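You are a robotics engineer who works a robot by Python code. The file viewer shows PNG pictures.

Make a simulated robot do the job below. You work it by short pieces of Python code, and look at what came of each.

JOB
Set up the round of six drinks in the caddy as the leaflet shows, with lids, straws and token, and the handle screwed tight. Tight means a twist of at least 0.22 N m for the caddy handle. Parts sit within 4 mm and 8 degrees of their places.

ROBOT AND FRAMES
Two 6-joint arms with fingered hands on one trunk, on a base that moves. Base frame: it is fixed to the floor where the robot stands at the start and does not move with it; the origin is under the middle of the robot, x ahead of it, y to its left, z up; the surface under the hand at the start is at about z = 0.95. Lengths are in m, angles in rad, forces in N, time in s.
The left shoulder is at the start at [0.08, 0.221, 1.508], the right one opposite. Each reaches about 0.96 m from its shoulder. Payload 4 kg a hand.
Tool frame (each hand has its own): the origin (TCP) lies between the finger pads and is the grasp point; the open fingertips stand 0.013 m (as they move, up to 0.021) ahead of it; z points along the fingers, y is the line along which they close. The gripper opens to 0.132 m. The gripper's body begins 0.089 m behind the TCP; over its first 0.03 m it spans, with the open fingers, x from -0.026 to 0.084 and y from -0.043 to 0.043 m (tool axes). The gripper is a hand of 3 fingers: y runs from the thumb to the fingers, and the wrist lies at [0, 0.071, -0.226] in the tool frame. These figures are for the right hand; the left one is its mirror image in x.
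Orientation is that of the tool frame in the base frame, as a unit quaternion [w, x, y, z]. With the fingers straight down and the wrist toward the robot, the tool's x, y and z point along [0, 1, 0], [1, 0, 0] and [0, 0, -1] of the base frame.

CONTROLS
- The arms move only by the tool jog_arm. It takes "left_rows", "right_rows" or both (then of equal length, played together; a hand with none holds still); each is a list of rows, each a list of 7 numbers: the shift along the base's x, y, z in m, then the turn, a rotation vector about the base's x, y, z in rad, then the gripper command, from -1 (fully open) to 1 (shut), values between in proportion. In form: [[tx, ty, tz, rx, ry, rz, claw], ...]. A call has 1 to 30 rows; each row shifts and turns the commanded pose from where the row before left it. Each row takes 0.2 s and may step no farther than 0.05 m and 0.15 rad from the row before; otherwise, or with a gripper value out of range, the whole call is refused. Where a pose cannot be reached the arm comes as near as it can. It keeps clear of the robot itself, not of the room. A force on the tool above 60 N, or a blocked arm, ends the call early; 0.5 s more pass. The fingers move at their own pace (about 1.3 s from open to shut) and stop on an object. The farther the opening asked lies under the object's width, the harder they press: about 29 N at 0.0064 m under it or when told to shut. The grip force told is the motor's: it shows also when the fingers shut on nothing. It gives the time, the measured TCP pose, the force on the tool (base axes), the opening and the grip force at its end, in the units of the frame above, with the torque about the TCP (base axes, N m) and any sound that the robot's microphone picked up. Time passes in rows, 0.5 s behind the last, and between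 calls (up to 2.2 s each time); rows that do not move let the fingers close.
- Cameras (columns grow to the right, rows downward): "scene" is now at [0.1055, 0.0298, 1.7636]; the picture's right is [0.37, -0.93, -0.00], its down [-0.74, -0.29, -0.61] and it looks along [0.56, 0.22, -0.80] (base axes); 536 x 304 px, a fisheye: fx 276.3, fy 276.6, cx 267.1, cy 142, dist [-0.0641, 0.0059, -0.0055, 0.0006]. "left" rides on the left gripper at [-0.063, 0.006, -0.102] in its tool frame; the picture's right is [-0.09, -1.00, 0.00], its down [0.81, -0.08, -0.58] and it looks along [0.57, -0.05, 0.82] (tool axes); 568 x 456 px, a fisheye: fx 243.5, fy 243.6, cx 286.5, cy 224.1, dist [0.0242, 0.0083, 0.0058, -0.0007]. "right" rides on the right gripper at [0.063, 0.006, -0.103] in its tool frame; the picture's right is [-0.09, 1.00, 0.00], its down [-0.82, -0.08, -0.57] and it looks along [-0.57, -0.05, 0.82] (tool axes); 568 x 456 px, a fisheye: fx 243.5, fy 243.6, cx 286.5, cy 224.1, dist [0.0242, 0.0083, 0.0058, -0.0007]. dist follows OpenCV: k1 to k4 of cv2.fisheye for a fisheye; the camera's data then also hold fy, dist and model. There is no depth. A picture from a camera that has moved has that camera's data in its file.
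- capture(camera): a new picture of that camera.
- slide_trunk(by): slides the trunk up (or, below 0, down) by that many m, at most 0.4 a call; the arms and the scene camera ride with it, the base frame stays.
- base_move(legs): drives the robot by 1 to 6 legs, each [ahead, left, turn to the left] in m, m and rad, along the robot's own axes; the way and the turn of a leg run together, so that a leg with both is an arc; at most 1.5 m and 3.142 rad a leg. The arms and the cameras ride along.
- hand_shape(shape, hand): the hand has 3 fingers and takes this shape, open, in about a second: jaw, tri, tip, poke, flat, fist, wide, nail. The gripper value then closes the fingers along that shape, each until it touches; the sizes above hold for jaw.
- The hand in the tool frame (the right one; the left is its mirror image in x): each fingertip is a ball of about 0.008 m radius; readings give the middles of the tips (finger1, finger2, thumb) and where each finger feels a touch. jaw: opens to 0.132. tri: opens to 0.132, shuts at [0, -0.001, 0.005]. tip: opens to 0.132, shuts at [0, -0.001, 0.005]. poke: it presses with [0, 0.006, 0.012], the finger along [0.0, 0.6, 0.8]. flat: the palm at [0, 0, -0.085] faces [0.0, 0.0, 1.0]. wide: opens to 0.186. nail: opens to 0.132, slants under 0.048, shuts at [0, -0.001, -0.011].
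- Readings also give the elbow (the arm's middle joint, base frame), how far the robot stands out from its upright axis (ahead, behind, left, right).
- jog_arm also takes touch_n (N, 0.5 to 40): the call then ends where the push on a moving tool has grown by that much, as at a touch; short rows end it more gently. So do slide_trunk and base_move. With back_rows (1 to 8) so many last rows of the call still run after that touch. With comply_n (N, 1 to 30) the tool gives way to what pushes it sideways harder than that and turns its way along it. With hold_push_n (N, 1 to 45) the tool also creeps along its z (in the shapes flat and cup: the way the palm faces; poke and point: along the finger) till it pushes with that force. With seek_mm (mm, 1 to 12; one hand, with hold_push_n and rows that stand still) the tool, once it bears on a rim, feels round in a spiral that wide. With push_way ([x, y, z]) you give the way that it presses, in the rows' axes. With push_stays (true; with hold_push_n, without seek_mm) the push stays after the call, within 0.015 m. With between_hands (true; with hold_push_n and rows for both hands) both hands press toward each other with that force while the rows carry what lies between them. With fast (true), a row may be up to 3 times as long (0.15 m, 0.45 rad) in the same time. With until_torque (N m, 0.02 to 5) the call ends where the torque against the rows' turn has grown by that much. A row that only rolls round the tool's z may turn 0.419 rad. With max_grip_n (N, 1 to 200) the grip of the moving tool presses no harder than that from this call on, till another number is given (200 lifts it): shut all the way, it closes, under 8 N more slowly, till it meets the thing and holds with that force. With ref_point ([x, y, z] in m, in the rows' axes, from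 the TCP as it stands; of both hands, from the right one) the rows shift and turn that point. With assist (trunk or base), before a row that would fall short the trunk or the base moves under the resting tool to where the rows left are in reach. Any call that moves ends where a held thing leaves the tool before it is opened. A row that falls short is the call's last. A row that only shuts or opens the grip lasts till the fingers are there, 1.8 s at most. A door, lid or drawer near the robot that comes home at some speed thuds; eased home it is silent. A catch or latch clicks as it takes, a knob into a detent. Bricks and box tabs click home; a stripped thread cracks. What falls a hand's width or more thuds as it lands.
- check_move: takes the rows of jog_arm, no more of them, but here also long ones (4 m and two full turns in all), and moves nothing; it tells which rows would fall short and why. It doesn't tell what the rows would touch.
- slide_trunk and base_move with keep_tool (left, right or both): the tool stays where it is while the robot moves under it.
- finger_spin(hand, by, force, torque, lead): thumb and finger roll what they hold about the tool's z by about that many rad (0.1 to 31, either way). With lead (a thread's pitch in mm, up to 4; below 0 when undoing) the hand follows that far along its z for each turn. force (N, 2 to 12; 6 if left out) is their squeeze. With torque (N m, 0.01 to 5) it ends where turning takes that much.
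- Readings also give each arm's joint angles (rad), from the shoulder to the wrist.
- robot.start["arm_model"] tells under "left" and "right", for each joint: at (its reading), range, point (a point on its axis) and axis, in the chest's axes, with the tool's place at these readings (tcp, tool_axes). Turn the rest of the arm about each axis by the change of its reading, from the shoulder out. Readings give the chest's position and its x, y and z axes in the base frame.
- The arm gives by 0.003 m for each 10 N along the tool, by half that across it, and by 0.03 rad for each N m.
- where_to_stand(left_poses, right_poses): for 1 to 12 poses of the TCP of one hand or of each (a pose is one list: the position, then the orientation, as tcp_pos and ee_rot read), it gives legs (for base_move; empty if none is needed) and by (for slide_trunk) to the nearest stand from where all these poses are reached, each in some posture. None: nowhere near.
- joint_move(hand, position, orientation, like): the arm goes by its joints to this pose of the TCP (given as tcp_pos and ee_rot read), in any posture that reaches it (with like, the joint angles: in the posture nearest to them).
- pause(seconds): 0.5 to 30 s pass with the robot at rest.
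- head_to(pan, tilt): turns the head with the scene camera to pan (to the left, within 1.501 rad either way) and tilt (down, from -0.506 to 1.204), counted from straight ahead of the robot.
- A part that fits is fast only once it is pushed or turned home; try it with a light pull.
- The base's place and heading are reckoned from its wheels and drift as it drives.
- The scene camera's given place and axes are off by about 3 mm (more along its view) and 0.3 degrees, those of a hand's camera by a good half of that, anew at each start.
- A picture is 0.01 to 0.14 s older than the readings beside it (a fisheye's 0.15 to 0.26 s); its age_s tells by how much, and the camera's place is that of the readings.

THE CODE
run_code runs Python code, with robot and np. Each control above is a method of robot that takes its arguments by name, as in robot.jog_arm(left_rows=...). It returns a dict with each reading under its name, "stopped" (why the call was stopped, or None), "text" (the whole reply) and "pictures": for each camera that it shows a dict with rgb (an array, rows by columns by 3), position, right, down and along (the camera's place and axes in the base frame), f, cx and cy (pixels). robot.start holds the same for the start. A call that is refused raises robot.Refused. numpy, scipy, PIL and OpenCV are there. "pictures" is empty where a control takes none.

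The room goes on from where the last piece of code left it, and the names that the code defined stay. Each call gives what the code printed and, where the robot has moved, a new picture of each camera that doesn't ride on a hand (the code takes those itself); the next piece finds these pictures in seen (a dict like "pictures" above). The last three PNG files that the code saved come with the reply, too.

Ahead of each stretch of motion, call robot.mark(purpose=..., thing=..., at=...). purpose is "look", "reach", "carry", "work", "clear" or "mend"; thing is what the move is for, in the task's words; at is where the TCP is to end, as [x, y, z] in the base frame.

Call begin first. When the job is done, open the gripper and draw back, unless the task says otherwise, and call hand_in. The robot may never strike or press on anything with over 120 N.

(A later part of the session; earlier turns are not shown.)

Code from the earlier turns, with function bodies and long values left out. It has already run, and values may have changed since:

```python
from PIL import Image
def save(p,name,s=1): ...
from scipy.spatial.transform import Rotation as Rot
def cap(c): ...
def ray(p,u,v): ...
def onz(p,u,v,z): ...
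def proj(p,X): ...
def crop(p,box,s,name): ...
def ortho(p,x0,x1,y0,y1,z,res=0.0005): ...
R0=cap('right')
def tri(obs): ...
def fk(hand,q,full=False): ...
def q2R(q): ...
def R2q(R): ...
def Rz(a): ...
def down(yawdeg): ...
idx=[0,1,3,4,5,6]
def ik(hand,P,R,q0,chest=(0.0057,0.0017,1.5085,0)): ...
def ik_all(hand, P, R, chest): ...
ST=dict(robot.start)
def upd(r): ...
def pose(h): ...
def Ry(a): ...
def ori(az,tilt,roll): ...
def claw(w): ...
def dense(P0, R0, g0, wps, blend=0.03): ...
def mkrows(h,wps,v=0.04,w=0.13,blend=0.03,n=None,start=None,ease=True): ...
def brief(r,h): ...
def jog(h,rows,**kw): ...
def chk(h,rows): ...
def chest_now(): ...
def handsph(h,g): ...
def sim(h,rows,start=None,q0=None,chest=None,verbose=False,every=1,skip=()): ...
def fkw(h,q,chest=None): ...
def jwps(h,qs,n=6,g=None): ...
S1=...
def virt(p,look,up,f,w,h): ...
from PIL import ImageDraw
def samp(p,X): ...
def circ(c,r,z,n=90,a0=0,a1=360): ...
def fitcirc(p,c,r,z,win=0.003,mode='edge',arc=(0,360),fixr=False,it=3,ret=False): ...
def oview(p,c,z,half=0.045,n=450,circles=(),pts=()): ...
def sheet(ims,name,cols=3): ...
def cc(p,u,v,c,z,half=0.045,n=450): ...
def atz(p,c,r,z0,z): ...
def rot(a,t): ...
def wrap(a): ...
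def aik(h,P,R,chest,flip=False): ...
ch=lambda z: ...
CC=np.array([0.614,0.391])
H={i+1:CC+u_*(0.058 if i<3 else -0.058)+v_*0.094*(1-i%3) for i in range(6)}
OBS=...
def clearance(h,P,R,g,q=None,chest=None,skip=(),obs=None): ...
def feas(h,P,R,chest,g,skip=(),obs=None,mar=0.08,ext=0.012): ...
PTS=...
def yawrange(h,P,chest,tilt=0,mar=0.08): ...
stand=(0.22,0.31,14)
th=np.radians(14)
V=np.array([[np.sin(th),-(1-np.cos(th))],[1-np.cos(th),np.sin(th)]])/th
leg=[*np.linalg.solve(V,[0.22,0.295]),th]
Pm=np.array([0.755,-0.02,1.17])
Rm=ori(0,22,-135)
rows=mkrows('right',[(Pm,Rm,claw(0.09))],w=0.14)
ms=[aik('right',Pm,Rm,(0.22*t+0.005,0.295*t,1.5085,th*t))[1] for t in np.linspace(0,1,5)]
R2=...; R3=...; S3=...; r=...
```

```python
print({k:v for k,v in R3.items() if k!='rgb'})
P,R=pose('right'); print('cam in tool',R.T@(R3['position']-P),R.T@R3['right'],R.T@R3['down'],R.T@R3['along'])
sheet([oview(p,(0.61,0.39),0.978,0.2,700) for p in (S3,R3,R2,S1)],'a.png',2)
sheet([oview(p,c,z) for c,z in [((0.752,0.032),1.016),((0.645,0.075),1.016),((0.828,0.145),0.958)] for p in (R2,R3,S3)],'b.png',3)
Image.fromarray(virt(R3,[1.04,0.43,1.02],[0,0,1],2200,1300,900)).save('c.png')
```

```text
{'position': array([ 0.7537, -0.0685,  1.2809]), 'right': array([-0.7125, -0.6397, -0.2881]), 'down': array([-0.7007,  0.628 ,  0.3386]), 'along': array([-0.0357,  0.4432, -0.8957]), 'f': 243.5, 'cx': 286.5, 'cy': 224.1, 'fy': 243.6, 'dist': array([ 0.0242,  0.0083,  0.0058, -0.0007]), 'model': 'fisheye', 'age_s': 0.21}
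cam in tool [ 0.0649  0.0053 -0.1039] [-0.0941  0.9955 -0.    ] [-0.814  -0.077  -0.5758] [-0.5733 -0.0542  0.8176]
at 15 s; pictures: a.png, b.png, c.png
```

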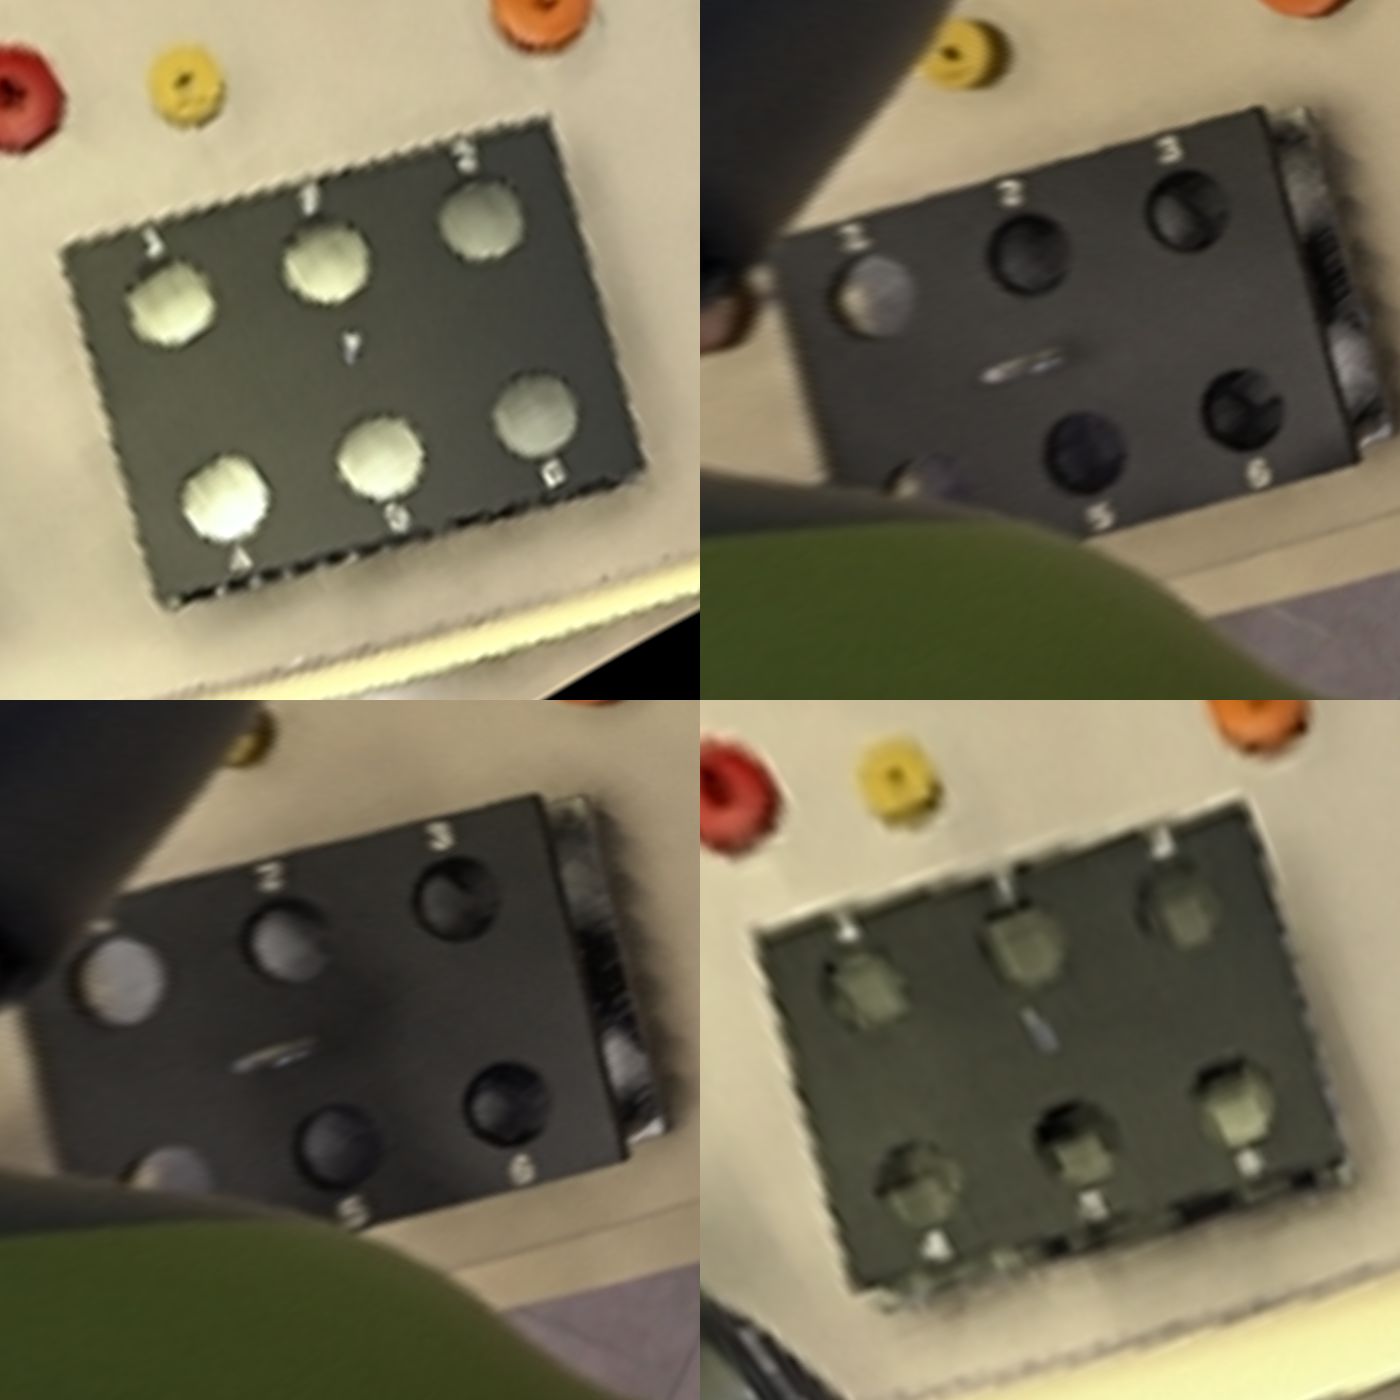

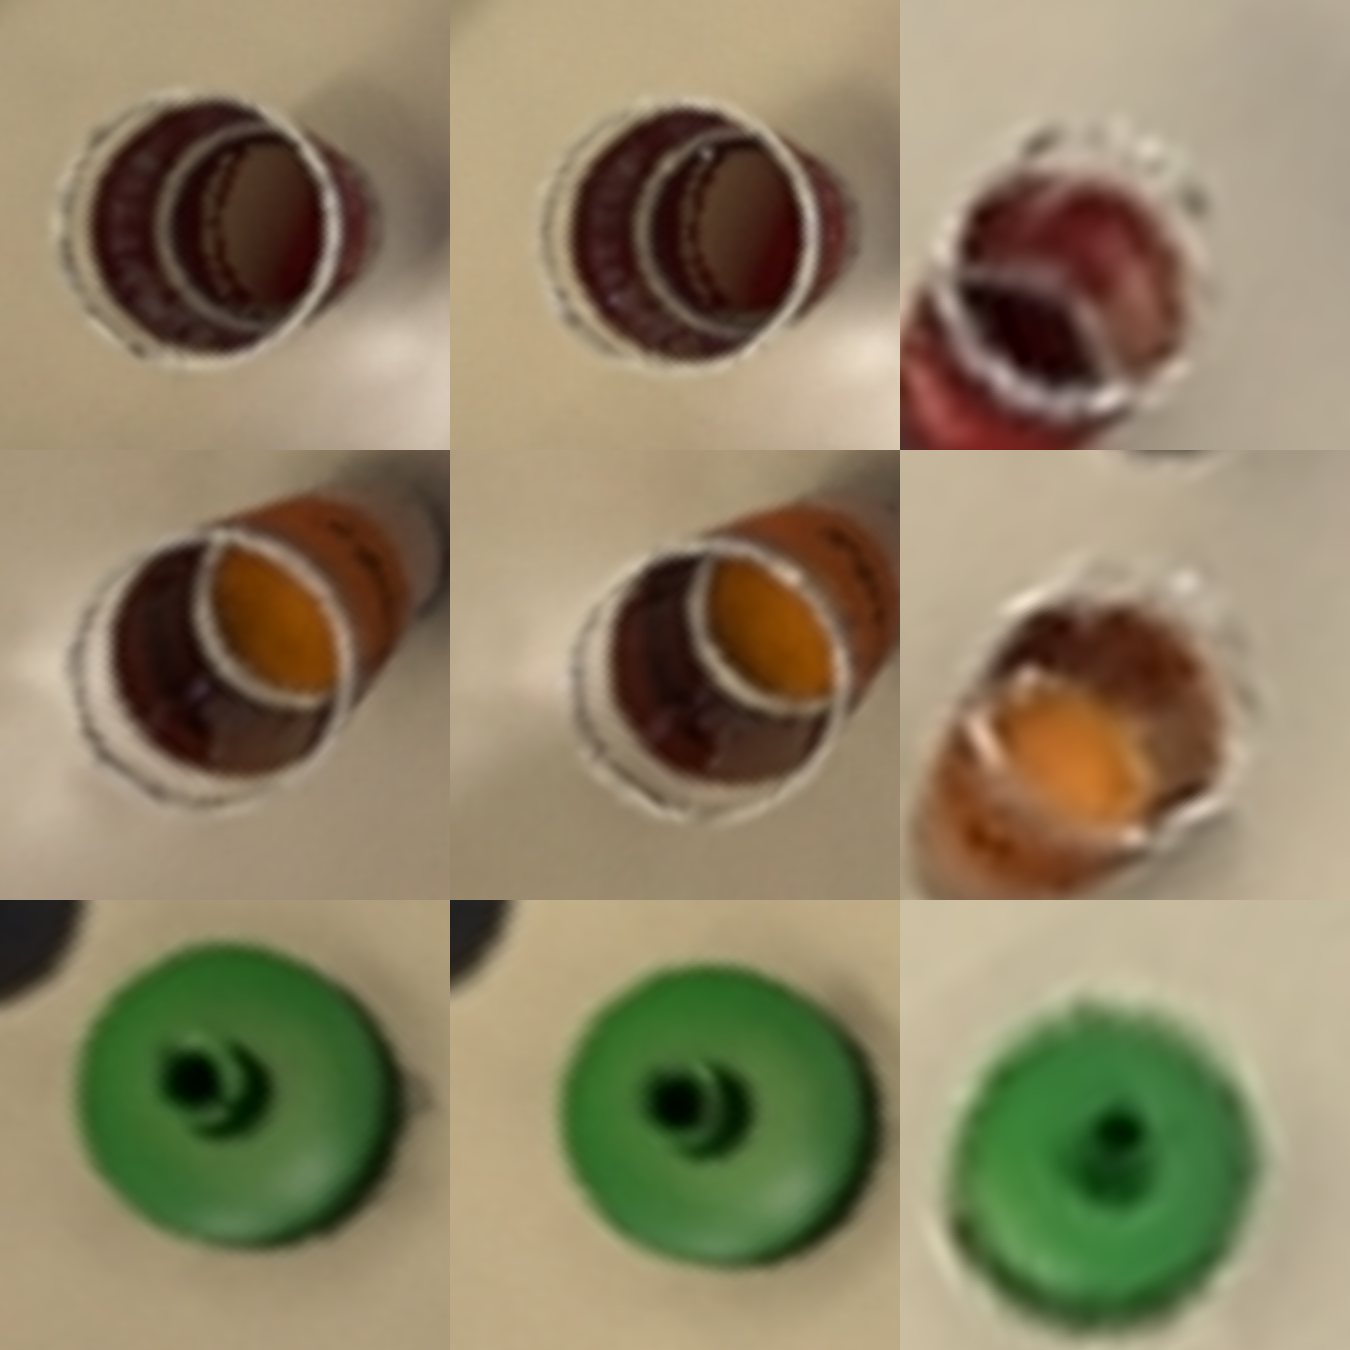

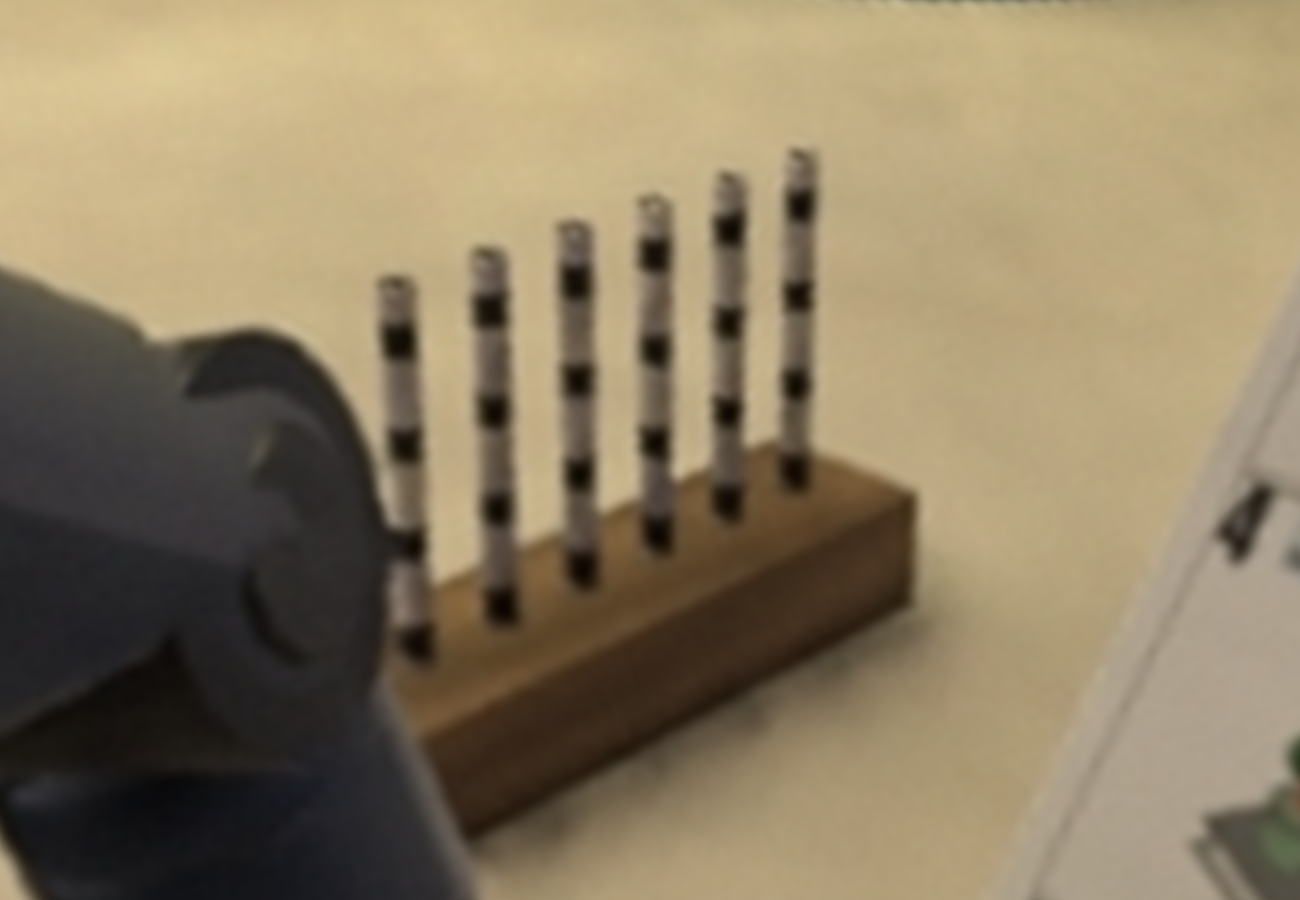

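```python
r=robot.capture(camera='right'); print([k for k in r.keys()]); R4=r['pictures']['right']; S4=cap('scene')
print({k:v for k,v in R4.items() if k in('position','right','down','along','age_s')})
print({k:v for k,v in S4.items() if k in('position','right','down','along','age_s')},{k:v for k,v in S3.items() if k in('position','right','down','along','age_s')})
for p in (R2,R3,R4): print(fitcirc(p,(0.751,0.034),0.027,1.016,win=0.005,mode='bright'))
print(np.abs(R4['rgb'].astype(int)-R3['rgb']).mean())
for p,(P_,q_) in [(R0,(robot.start['right_tcp_pos'],robot.start['right_ee_rot'])),(R4,(ST['right_tcp_pos'],ST['right_ee_rot']))]:
    R=q2R(q_); print(R.T@(p['position']-P_),R.T@p['right'],R.T@p['down'],R.T@p['along'])
```

```text
['stopped', 'text', 'taken', 'pictures']
{'position': array([ 0.7537, -0.0685,  1.2809]), 'right': array([-0.7125, -0.6397, -0.2881]), 'down': array([-0.7007,  0.628 ,  0.3386]), 'along': array([-0.0357,  0.4432, -0.8957]), 'age_s': 0.21}
{'position': array([0.3116, 0.3487, 1.7637]), 'right': array([ 0.585 , -0.811 , -0.0001]), 'down': array([-0.6445, -0.4648, -0.6071]), 'along': array([ 0.4923,  0.3552, -0.7946]), 'age_s': 0.202} {'position': array([0.3116, 0.3487, 1.7637]), 'right': array([ 0.585 , -0.811 , -0.0001]), 'down': array([-0.6445, -0.4648, -0.6071]), 'along': array([ 0.4923,  0.3552, -0.7946]), 'age_s': 0.202}
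(array([0.7515, 0.0354]), np.float64(0.025390518336714213), np.float64(0.00021283406362299952))
(array([0.75  , 0.0323]), np.float64(0.027516145435195004), np.float64(0.00020105951939333212))
(array([0.7499, 0.0323]), np.float64(0.0275121233181818), np.float64(0.00020091548315719424))
7.705988489416028
[ 0.0607  0.0071 -0.1026] [-0.0904  0.9959  0.001 ] [-0.815  -0.0733 -0.5748] [-0.5723 -0.0528  0.8182]
[ 0.0649  0.0053 -0.1039] [-0.0941  0.9955 -0.    ] [-0.814  -0.077  -0.5758] [-0.5733 -0.0542  0.8176]
at 15 s; pictures: none, as the robot has not moved
```

```python
MC=np.array([0.063,0.006,-0.103]); MR=np.array([[-0.092,0.9957,0.0],[-0.815,-0.075,-0.575],[-0.573,-0.053,0.818]]).T
u,_,vt=np.linalg.svd(MR); MR=u@vt
def tcpcam(p):
    Rc=np.array([p['right'],p['down'],p['along']]).T; u,_,vt=np.linalg.svd(Rc); R=u@vt@MR.T
    return p['position']-R@MC,R
LOG=[]
def capR(name=None):
    p=cap('right'); p['tcp']=pose('right'); p['tips']=np.array(ST['right_fingertips']); p['q']=list(ST['right_joint angles']); p['cmd']=(CMD[0].copy(),CMD[1].copy()); LOG.append(p)
    P,R=tcpcam(p); print('cam-tcp',P.round(4),'minus reading',((P-p['tcp'][0])*1e3).round(1),'minus cmd',((P-CMD[0])*1e3).round(1),'rot vs read/cmd (mrad)',(Rot.from_matrix(R@p['tcp'][1].T).as_rotvec()*1e3).round(1),(Rot.from_matrix(R@CMD[1].T).as_rotvec()*1e3).round(1))
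    if name: save(p,name,2)
    return p
CMD=list(tcpcam(R4))
def go(wps,purpose=None,thing=None,v=0.04,w=0.13,blend=0.03,skip=(),check=True,n=None,ease=True,tail=0,minclear=0.004,**kw):
    rows=mkrows('right',wps,v=v,w=w,blend=blend,start=tuple(CMD),n=n,ease=ease)
    rows+= [[0,0,0,0,0,0,rows[-1][6]]]*tail
    if check:
        ok=simf(rows,skip,minclear)
        if not ok: print('NOT RUN'); return None
    if purpose: robot.mark(purpose=purpose,thing=thing,at=[float(x) for x in wps[-1][0]])
    r=jog('right',rows,**kw)
    if r['stopped'] or any(k in kw for k in('hold_push_n','comply_n')):
        CMD[0],CMD[1]=pose('right')
    else:
        for q in rows: CMD[0]=CMD[0]+q[:3]; CMD[1]=Rot.from_rotvec(q[3:6]).as_matrix()@CMD[1]
    return r
def simf(rows,skip=(),minclear=0.004,start=None,chest=None):
    P,R=(CMD if start is None else start); P=P.copy(); chest=chest_now() if chest is None else chest; cl={}; mm=9; ex=9; ez=9; qp=None; dq=0
    for i,r in enumerate(rows):
        P=P+r[:3]; R=Rot.from_rotvec(r[3:6]).as_matrix()@R; s=aik('right',P,R,chest)
        if s is None: print('row',i,'out of reach',P); return False
        if s[1]<mm: mm=s[1]; mi=(i,s[0][idx].round(2))
        ex=min(ex,s[3]); ez=min(ez,s[2][2])
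        if qp is not None: dq=max(dq,np.abs(s[0]-qp).max())
        qp=s[0]
        for n,d in clearance('right',P,R,r[6],s[0],chest,skip).items():
            if n not in skip and (n not in cl or d<cl[n][0]): cl[n]=(round(float(d),3),i)
    print(len(rows),'rows; joint margin %.2f'%mm,mi if mm<0.15 else '','ext %.3f elbow z %.2f dq %.2f'%(ex,ez,dq),{k:v for k,v in cl.items() if v[0]<0.03})
    return mm>0.03 and min(v[0] for v in cl.values())>minclear
go([([0.750,0.0323,1.06],down(-150),claw(0.085))],'reach','red drink')
R5=capR('a.png')
print(fitcirc(R5,(0.750,0.0323),0.0272,1.016,win=0.003,mode='bright'))
```

```text
6 rows; joint margin 0.25  ext 0.301 elbow z 1.13 dq 0.10 {}
right stop: None pos [0.7488 0.0327 1.0601] z [ 0. -0. -1.] F [-0.1, -0.2, 0.5] T [-0.02, 0.02, 0.0] w 0.0837 gf 0.1 q [ 0.55  0.02  0.    2.13  0.5  -1.62  2.47] chest z 1.5081 t 17.0
    right joints allow a turn about the tool's z of: [0.524, -0.698]
cam-tcp [0.7501 0.0323 1.0593] minus reading [ 1.3 -0.4 -0.8] minus cmd [ 0.1  0.  -0.7] rot vs read/cmd (mrad) [-0.3  1.1 -2.8] [-0.3  1.1  4.4]
(array([0.7494, 0.0321]), np.float64(0.02710495088826371), np.float64(0.00011419832194777685))
at 17 s; pictures: scene, a.png
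```

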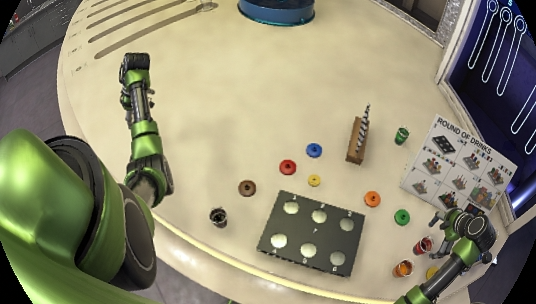

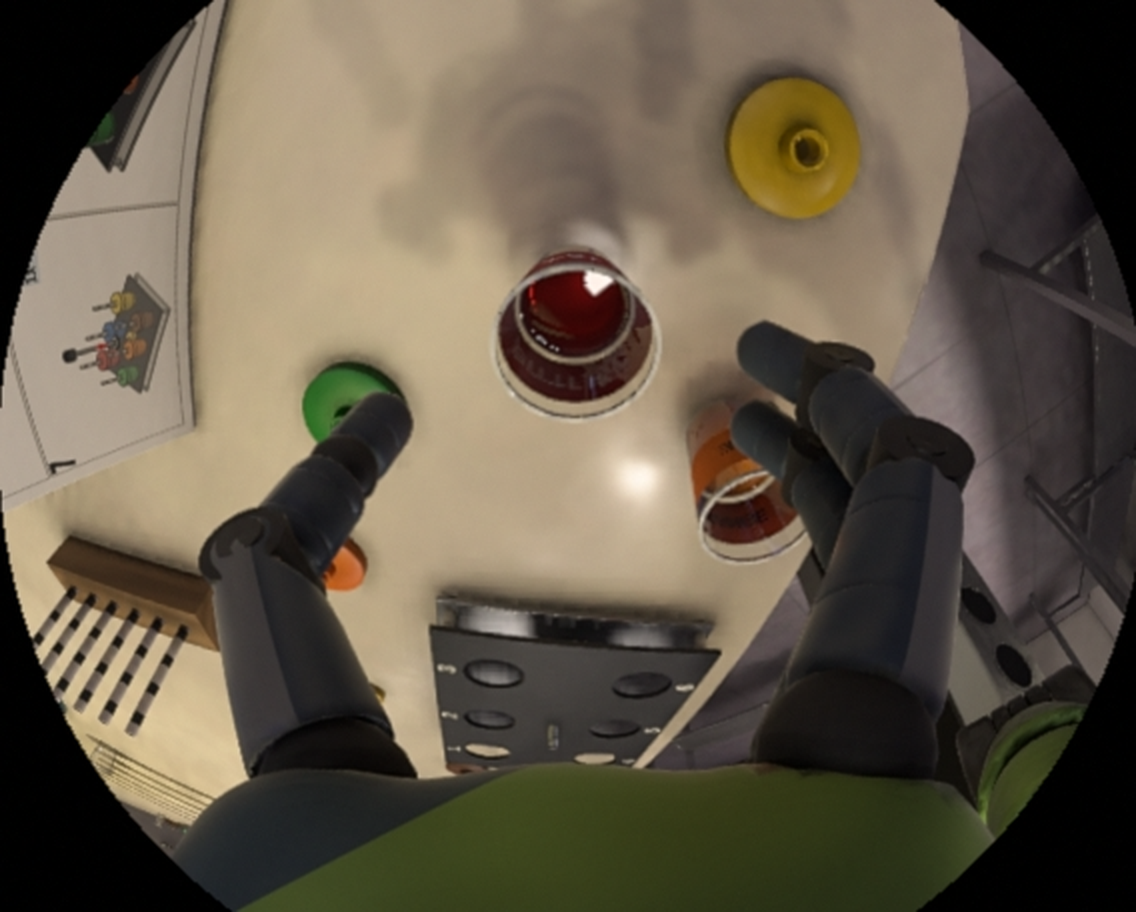

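```python
def zoom(p,u,v,half=20,s=12,marks=()):
    x0=int(round(u))-half; y0=int(round(v))-half
    im=Image.fromarray(p['rgb']).crop((x0,y0,x0+2*half,y0+2*half)).resize((2*half*s,2*half*s),Image.BICUBIC); d=ImageDraw.Draw(im)
    for m in marks:
        a=(m[0]-x0+.5)*s; b=(m[1]-y0+.5)*s; d.ellipse([a-1.5,b-1.5,a+1.5,b+1.5],fill=(0,255,255))
    d.text((3,3),'%d,%d x%d'%(x0,y0,s),fill=(255,0,255))
    return im
def gam(im,g=0.6): return Image.fromarray((255*(np.array(im)/255.)**g).astype(np.uint8))
sheet([gam(zoom(R5,218,306)),gam(zoom(R5,355,320)),gam(zoom(R5,276,368)),gam(zoom(R4,222,285)),gam(zoom(R4,313,340)),gam(zoom(R4,240,358))],'a.png')
gam(Image.fromarray(virt(R5,[0.63,0.33,0.97],[0,0,1],1500,1400,600))).save('b.png')
Image.fromarray(virt(R5,[0.645,0.075,0.985],[0,0,1],1800,700,800)).save('c.png')
```

```text
at 17 s; pictures: a.png, b.png, c.png
```

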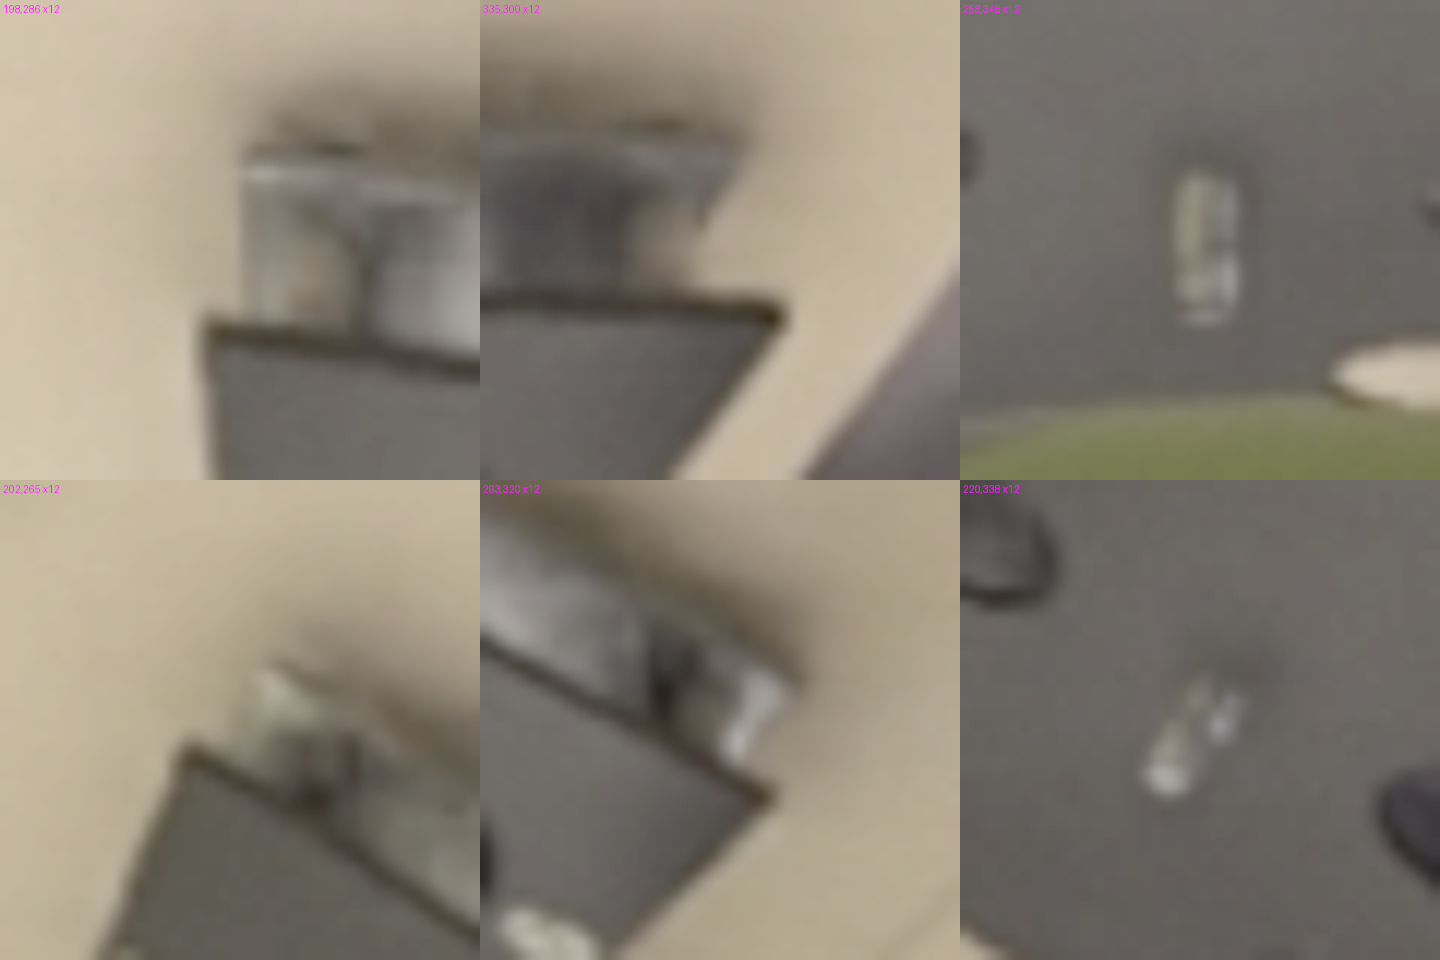

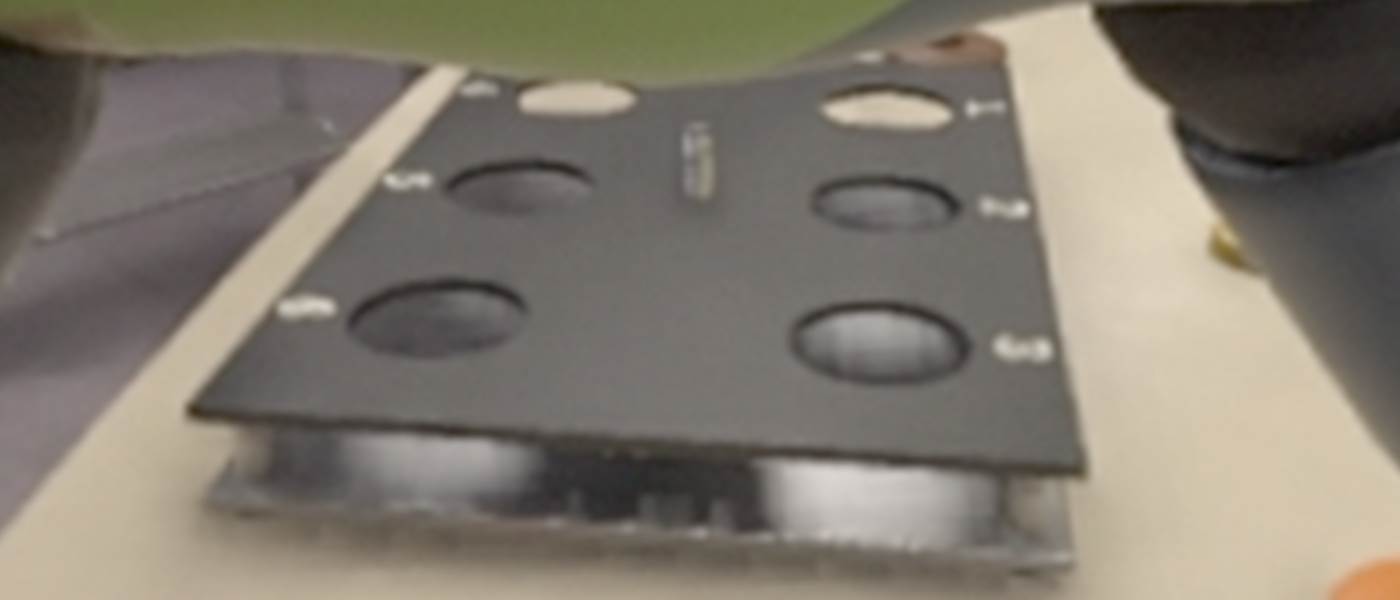

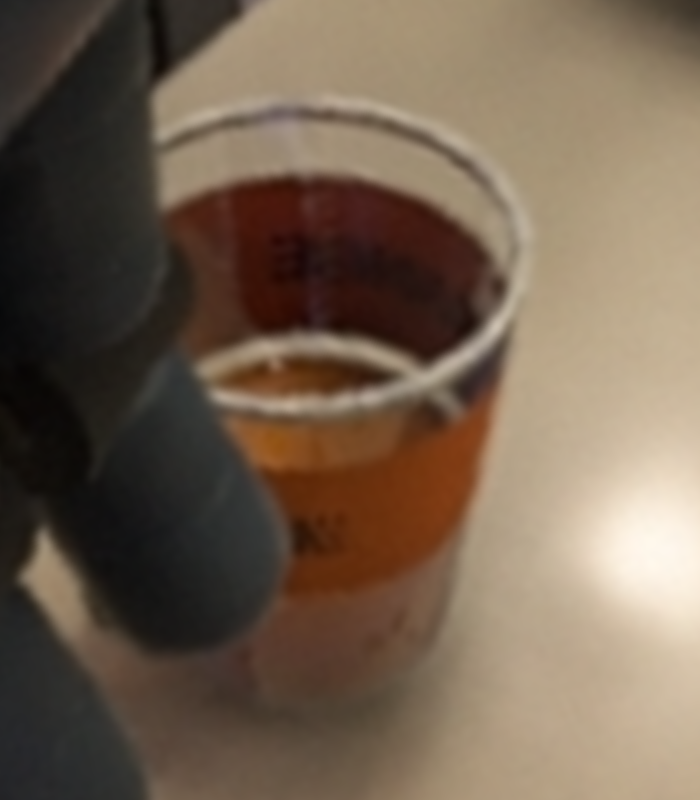

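```python
def zp(x0,y0,a,b,s=12): return (x0+(a%480)/s-.5,y0+(b%480)/s-.5)
A5=zp(198,286,200,340);B5=zp(335,300,788,323);A4=zp(202,265,182,762);B4=zp(293,320,778,800)
for o5,o4,s4 in((A5,A4,(1096/3-.33,645/3-.33)),(B5,B4,(1050/3-.33,830/3-.33))):
    print(tri([(R5,*o5),(R4,*o4)]),tri([(R5,*o5),(R4,*o4),(S4,*s4)]))
print('bottom',onz(R5,*zp(198,286,243,150),0.95),onz(R5,*zp(335,300,745,140),0.95))
print('stud top',tri([(R5,*zp(256,348,1207,310)),(R4,*zp(220,338,1166,775))]),'base',tri([(R5,*zp(256,348,1207,180)),(R4,*zp(220,338,1222,685))]))
zc=0.978
hs={}
for i,(a,b) in enumerate([(171,304),(327,262),(482,220),(226,498),(381,457),(536,414)]):
    c=cc(S4,a,b,(0.61,0.39),zc,0.2,700); f=fitcirc(S4,c,0.024,zc,win=0.006,mode='down'); hs[i+1]=f[0]; print(i+1,f)
for i,(a,b) in {1:(175,296),2:(329,254),3:(488,211),5:(386,453),6:(543,410)}.items():
    print(i,cc(R4,a,b,(0.61,0.39),zc,0.2,700))
ims=[]
for r_ in (0.019,0.021):
    ims.append(zoom(R5,290,150,40,7,marks=proj(R5,circ((0.7494,0.0321),r_,0.95,40))))
ims.append(zoom(R5,372,230,40,7,marks=np.r_[proj(R5,circ((0.6425,0.0705),0.02,0.95,40)),proj(R5,circ((0.6425,0.0705),0.0272,1.016,40))]))
sheet(ims,'a.png')
print(fitcirc(R4,(0.643,0.071),0.0272,1.016,mode='bright'),fitcirc(R5,(0.643,0.071),0.0272,1.016,mode='bright',arc=(-90,110)))
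```

```text
(array([0.7476, 0.2793, 0.973 ]), [array([0., 0.]), array([-0.,  0.])]) (array([0.7474, 0.2762, 0.975 ]), [array([0.4, 0.1]), array([ 0.3, -0.1]), array([ 0. , -0.3])])
(array([0.5468, 0.2113, 0.9805]), [array([ 0.2, -0.1]), array([-0.2,  0.1])]) (array([0.5418, 0.2183, 0.9746]), [array([-0.8, -0.6]), array([-0.4,  0.7]), array([0.2, 0.5])])
bottom [0.7487 0.2712 0.95  ] [0.5442 0.2146 0.95  ]
stud top (array([0.6074, 0.3845, 1.0003]), [array([-0.4,  0.1]), array([0.4, 0.1])]) base (array([0.6081, 0.3825, 0.979 ]), [array([-0.1,  0. ]), array([0.1, 0. ])])
1 (array([0.6357, 0.4916]), np.float64(0.022233760520596658), np.float64(0.000802628038232979))
2 (array([0.6597, 0.4024]), np.float64(0.022321658143744653), np.float64(0.0008211940914086644))
3 (array([0.6837, 0.3147]), np.float64(0.022511525529324367), np.float64(0.00047725270612182513))
4 (array([0.5246, 0.4612]), np.float64(0.023594156203726128), np.float64(0.0004200081145898753))
5 (array([0.548 , 0.3721]), np.float64(0.022830465463741945), np.float64(0.0003592150417868409))
6 (array([0.5721, 0.2839]), np.float64(0.022975907603185568), np.float64(0.0003547577362224448))
1 (0.6408571428571429, 0.4900000000000001)
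2 (0.6648571428571429, 0.4020000000000001)
3 (0.6894285714285715, 0.3111428571428572)
5 (0.5511428571428572, 0.3694285714285715)
6 (0.5757142857142857, 0.27971428571428575)
(array([0.6434, 0.0693]), np.float64(0.027494946932665163), np.float64(0.0001640865544925204)) (array([0.6433, 0.0687]), np.float64(0.027208746261275066), np.float64(8.779381004596007e-05))
at 17 s; pictures: a.png
```

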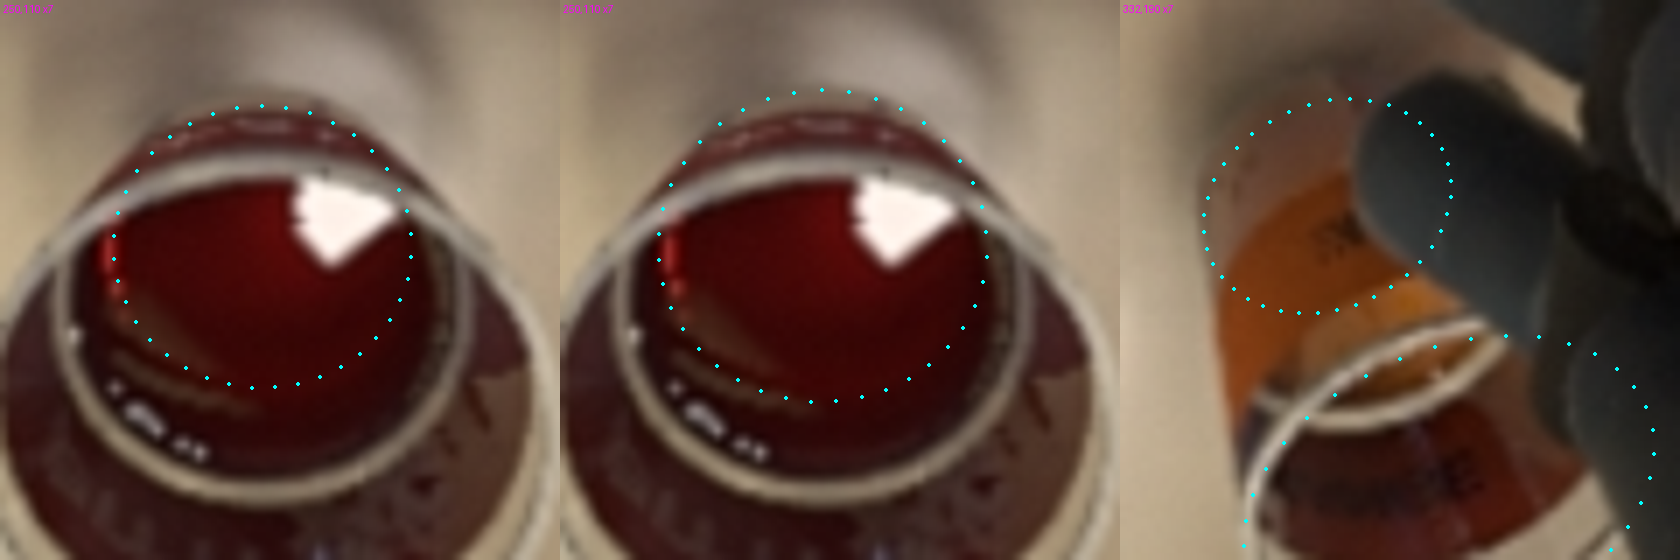

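```python
go([([0.7494,0.0321,1.001],down(-150),claw(0.08))],'reach','red drink',v=0.025,skip=('red',))
r=jog('right',[[0,0,0,0,0,0,claw(0.036)]],max_grip_n=8); print(r['text'])
R6=capR('a.png')
print(fitcirc(R6,(0.7494,0.0321),0.0272,1.016,win=0.003,mode='bright'))
```

```text
4 rows; joint margin 0.43  ext 0.268 elbow z 1.13 dq 0.05 {}
right stop: None pos [0.749  0.0333 1.0009] z [ 0. -0. -1.] F [0.3, 0.9, 0.4] T [-0.02, 0.02, 0.0] w 0.0789 gf 0.0 q [ 0.55 -0.05  0.    2.01  0.5  -1.46  2.38] chest z 1.5081 t 18.3
    right joints allow a turn about the tool's z of: [0.524, -0.873]
right stop: None pos [0.7487 0.0335 1.0011] z [ 0. -0. -1.] F [0.4, 0.5, 0.0] T [-0.01, -0.02, -0.03] w 0.0433 gf 7.4 q [ 0.55 -0.05  0.    2.01  0.5  -1.46  2.38] chest z 1.5081 t 19.8
    right joints allow a turn about the tool's z of: [0.524, -0.873] | right_touch: [[0.0088, 0.0234, 0.0045], [-0.0086, 0.0242, 0.0035], [-0.0005, -0.0226, 0.0037]]
clock: 19.8
left_tcp_pos: [0.5676, 1.0919, 1.1183]
left_ee_rot: [-0.034, 0.596, 0.764, 0.244]
left_force: [-0.8, 0.3, 0.0]
left_mean force: [-0.25, -0.13, 0.34]
left_torque: [0.01, 0.01, 0.03]
left_width: 0.1319
left_grasp_force: 0.1
left_shape: jaw
left_fingertips: [[-0.0122, 0.0737, 0.0047], [0.0116, 0.0741, 0.0051], [0.0003, -0.0753, 0.0044]]
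left_joint angles: [0.716, 0.651, 0.0, 1.351, -0.531, -2.012, -0.82]
left_elbow: [0.3877, 0.7381, 1.2328]
right_tcp_pos: [0.7487, 0.0335, 1.0011]
right_ee_rot: [0.0, 0.868, -0.497, 0.0]
right_force: [0.4, 0.5, 0.0]
right_mean force: [0.24, 0.01, 0.24]
right_torque: [-0.01, -0.02, -0.03]
right_width: 0.0433
right_grasp_force: 7.4
right_shape: jaw
right_fingertips: [[0.0115, 0.0299, 0.0052], [-0.0122, 0.0304, 0.0054], [0.0003, -0.0296, 0.0031]]
right_touch: [[0.0088, 0.0234, 0.0045], [-0.0086, 0.0242, 0.0035], [-0.0005, -0.0226, 0.0037]]
right_joint angles: [0.552, -0.047, 0.0, 2.009, 0.501, -1.461, 2.382]
right_elbow: [0.3676, 0.0932, 1.1302]
right joints allow a turn about the tool's z of: [0.524, -0.873]
trunk travel left (down, up): [-0.761, 0.079]
robot x, y, heading: [0.2197, 0.2983, 0.251]
stands out: [0.616, 0.29, 0.706, 0.474]
chest position: [0.2212, 0.2966, 1.5081]
chest axes: [[0.9696, 0.2446, -0.0022], [-0.2446, 0.9696, -0.0007], [0.002, 0.0013, 1.0]]
head pan, tilt: [0.377, 0.916]
cam-tcp [0.7493 0.0332 1.0003] minus reading [ 0.6 -0.3 -0.8] minus cmd [-0.1  1.1 -0.7] rot vs read/cmd (mrad) [ 1.1  1.5 -3.7] [1.1 1.5 3.4]
(array([0.7485, 0.0336]), np.float64(0.027779334687258978), np.float64(0.00011997875391744385))
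at 20 s; pictures: scene, a.png
```

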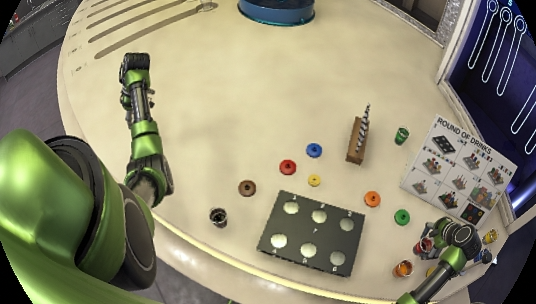

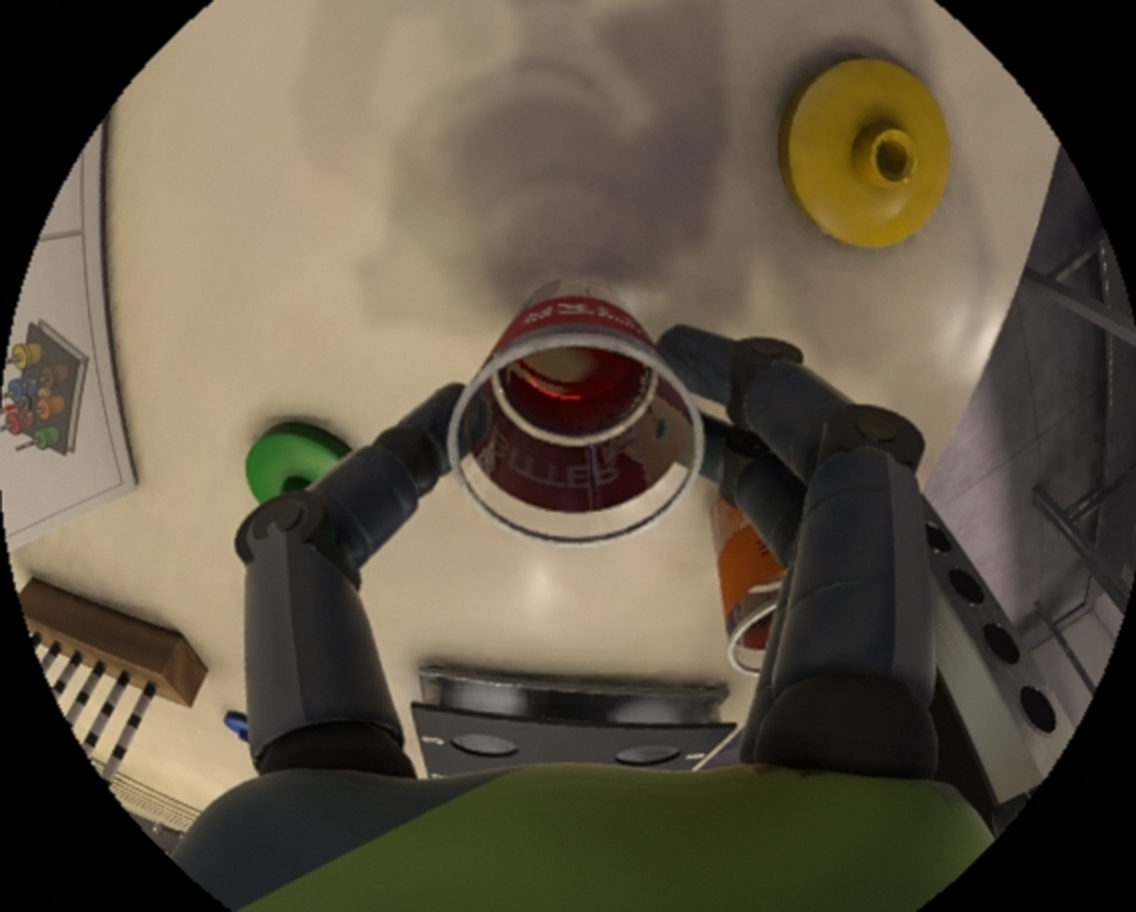

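```python
H={1:np.array([0.6385,0.4905]),2:np.array([0.662,0.402]),3:np.array([0.686,0.313]),4:np.array([0.527,0.460]),5:np.array([0.550,0.371]),6:np.array([0.574,0.282])}
del OBS['red']
go([([0.7494,0.0321,1.075],down(-148)),([0.66,0.42,1.075],down(-105)),([*H[1],1.05],down(-97))],'carry','red drink',v=0.035,blend=0.04)
R7=capR('a.png')
gam(oview(R7,(0.61,0.39),0.975,0.2,1000)).save('b.png')
```

```text
17 rows; joint margin 0.33  ext 0.234 elbow z 1.13 dq 0.10 {}
right stop: None pos [0.6385 0.4906 1.0492] z [-0.002  0.002 -1.   ] F [1.0, 0.3, 0.1] T [0.05, 0.0, -0.02] w 0.0437 gf 8.1 q [-0.6   0.18  0.    1.9   0.38 -1.47  2.62] chest z 1.5088 t 23.8
    right joints allow a turn about the tool's z of: [0.349, -1.047] | right_touch: [[0.0088, 0.0247, 0.0049], [-0.0077, 0.0237, 0.0049], [-0.0013, -0.0224, 0.0021]]
cam-tcp [0.6398 0.4901 1.0495] minus reading [ 1.3 -0.5  0.3] minus cmd [ 1.3 -0.4 -0.5] rot vs read/cmd (mrad) [ 0.2 -0.1 -4.6] [ 2.3  1.7 -0.6]
at 24 s; pictures: scene, a.png, b.png
```

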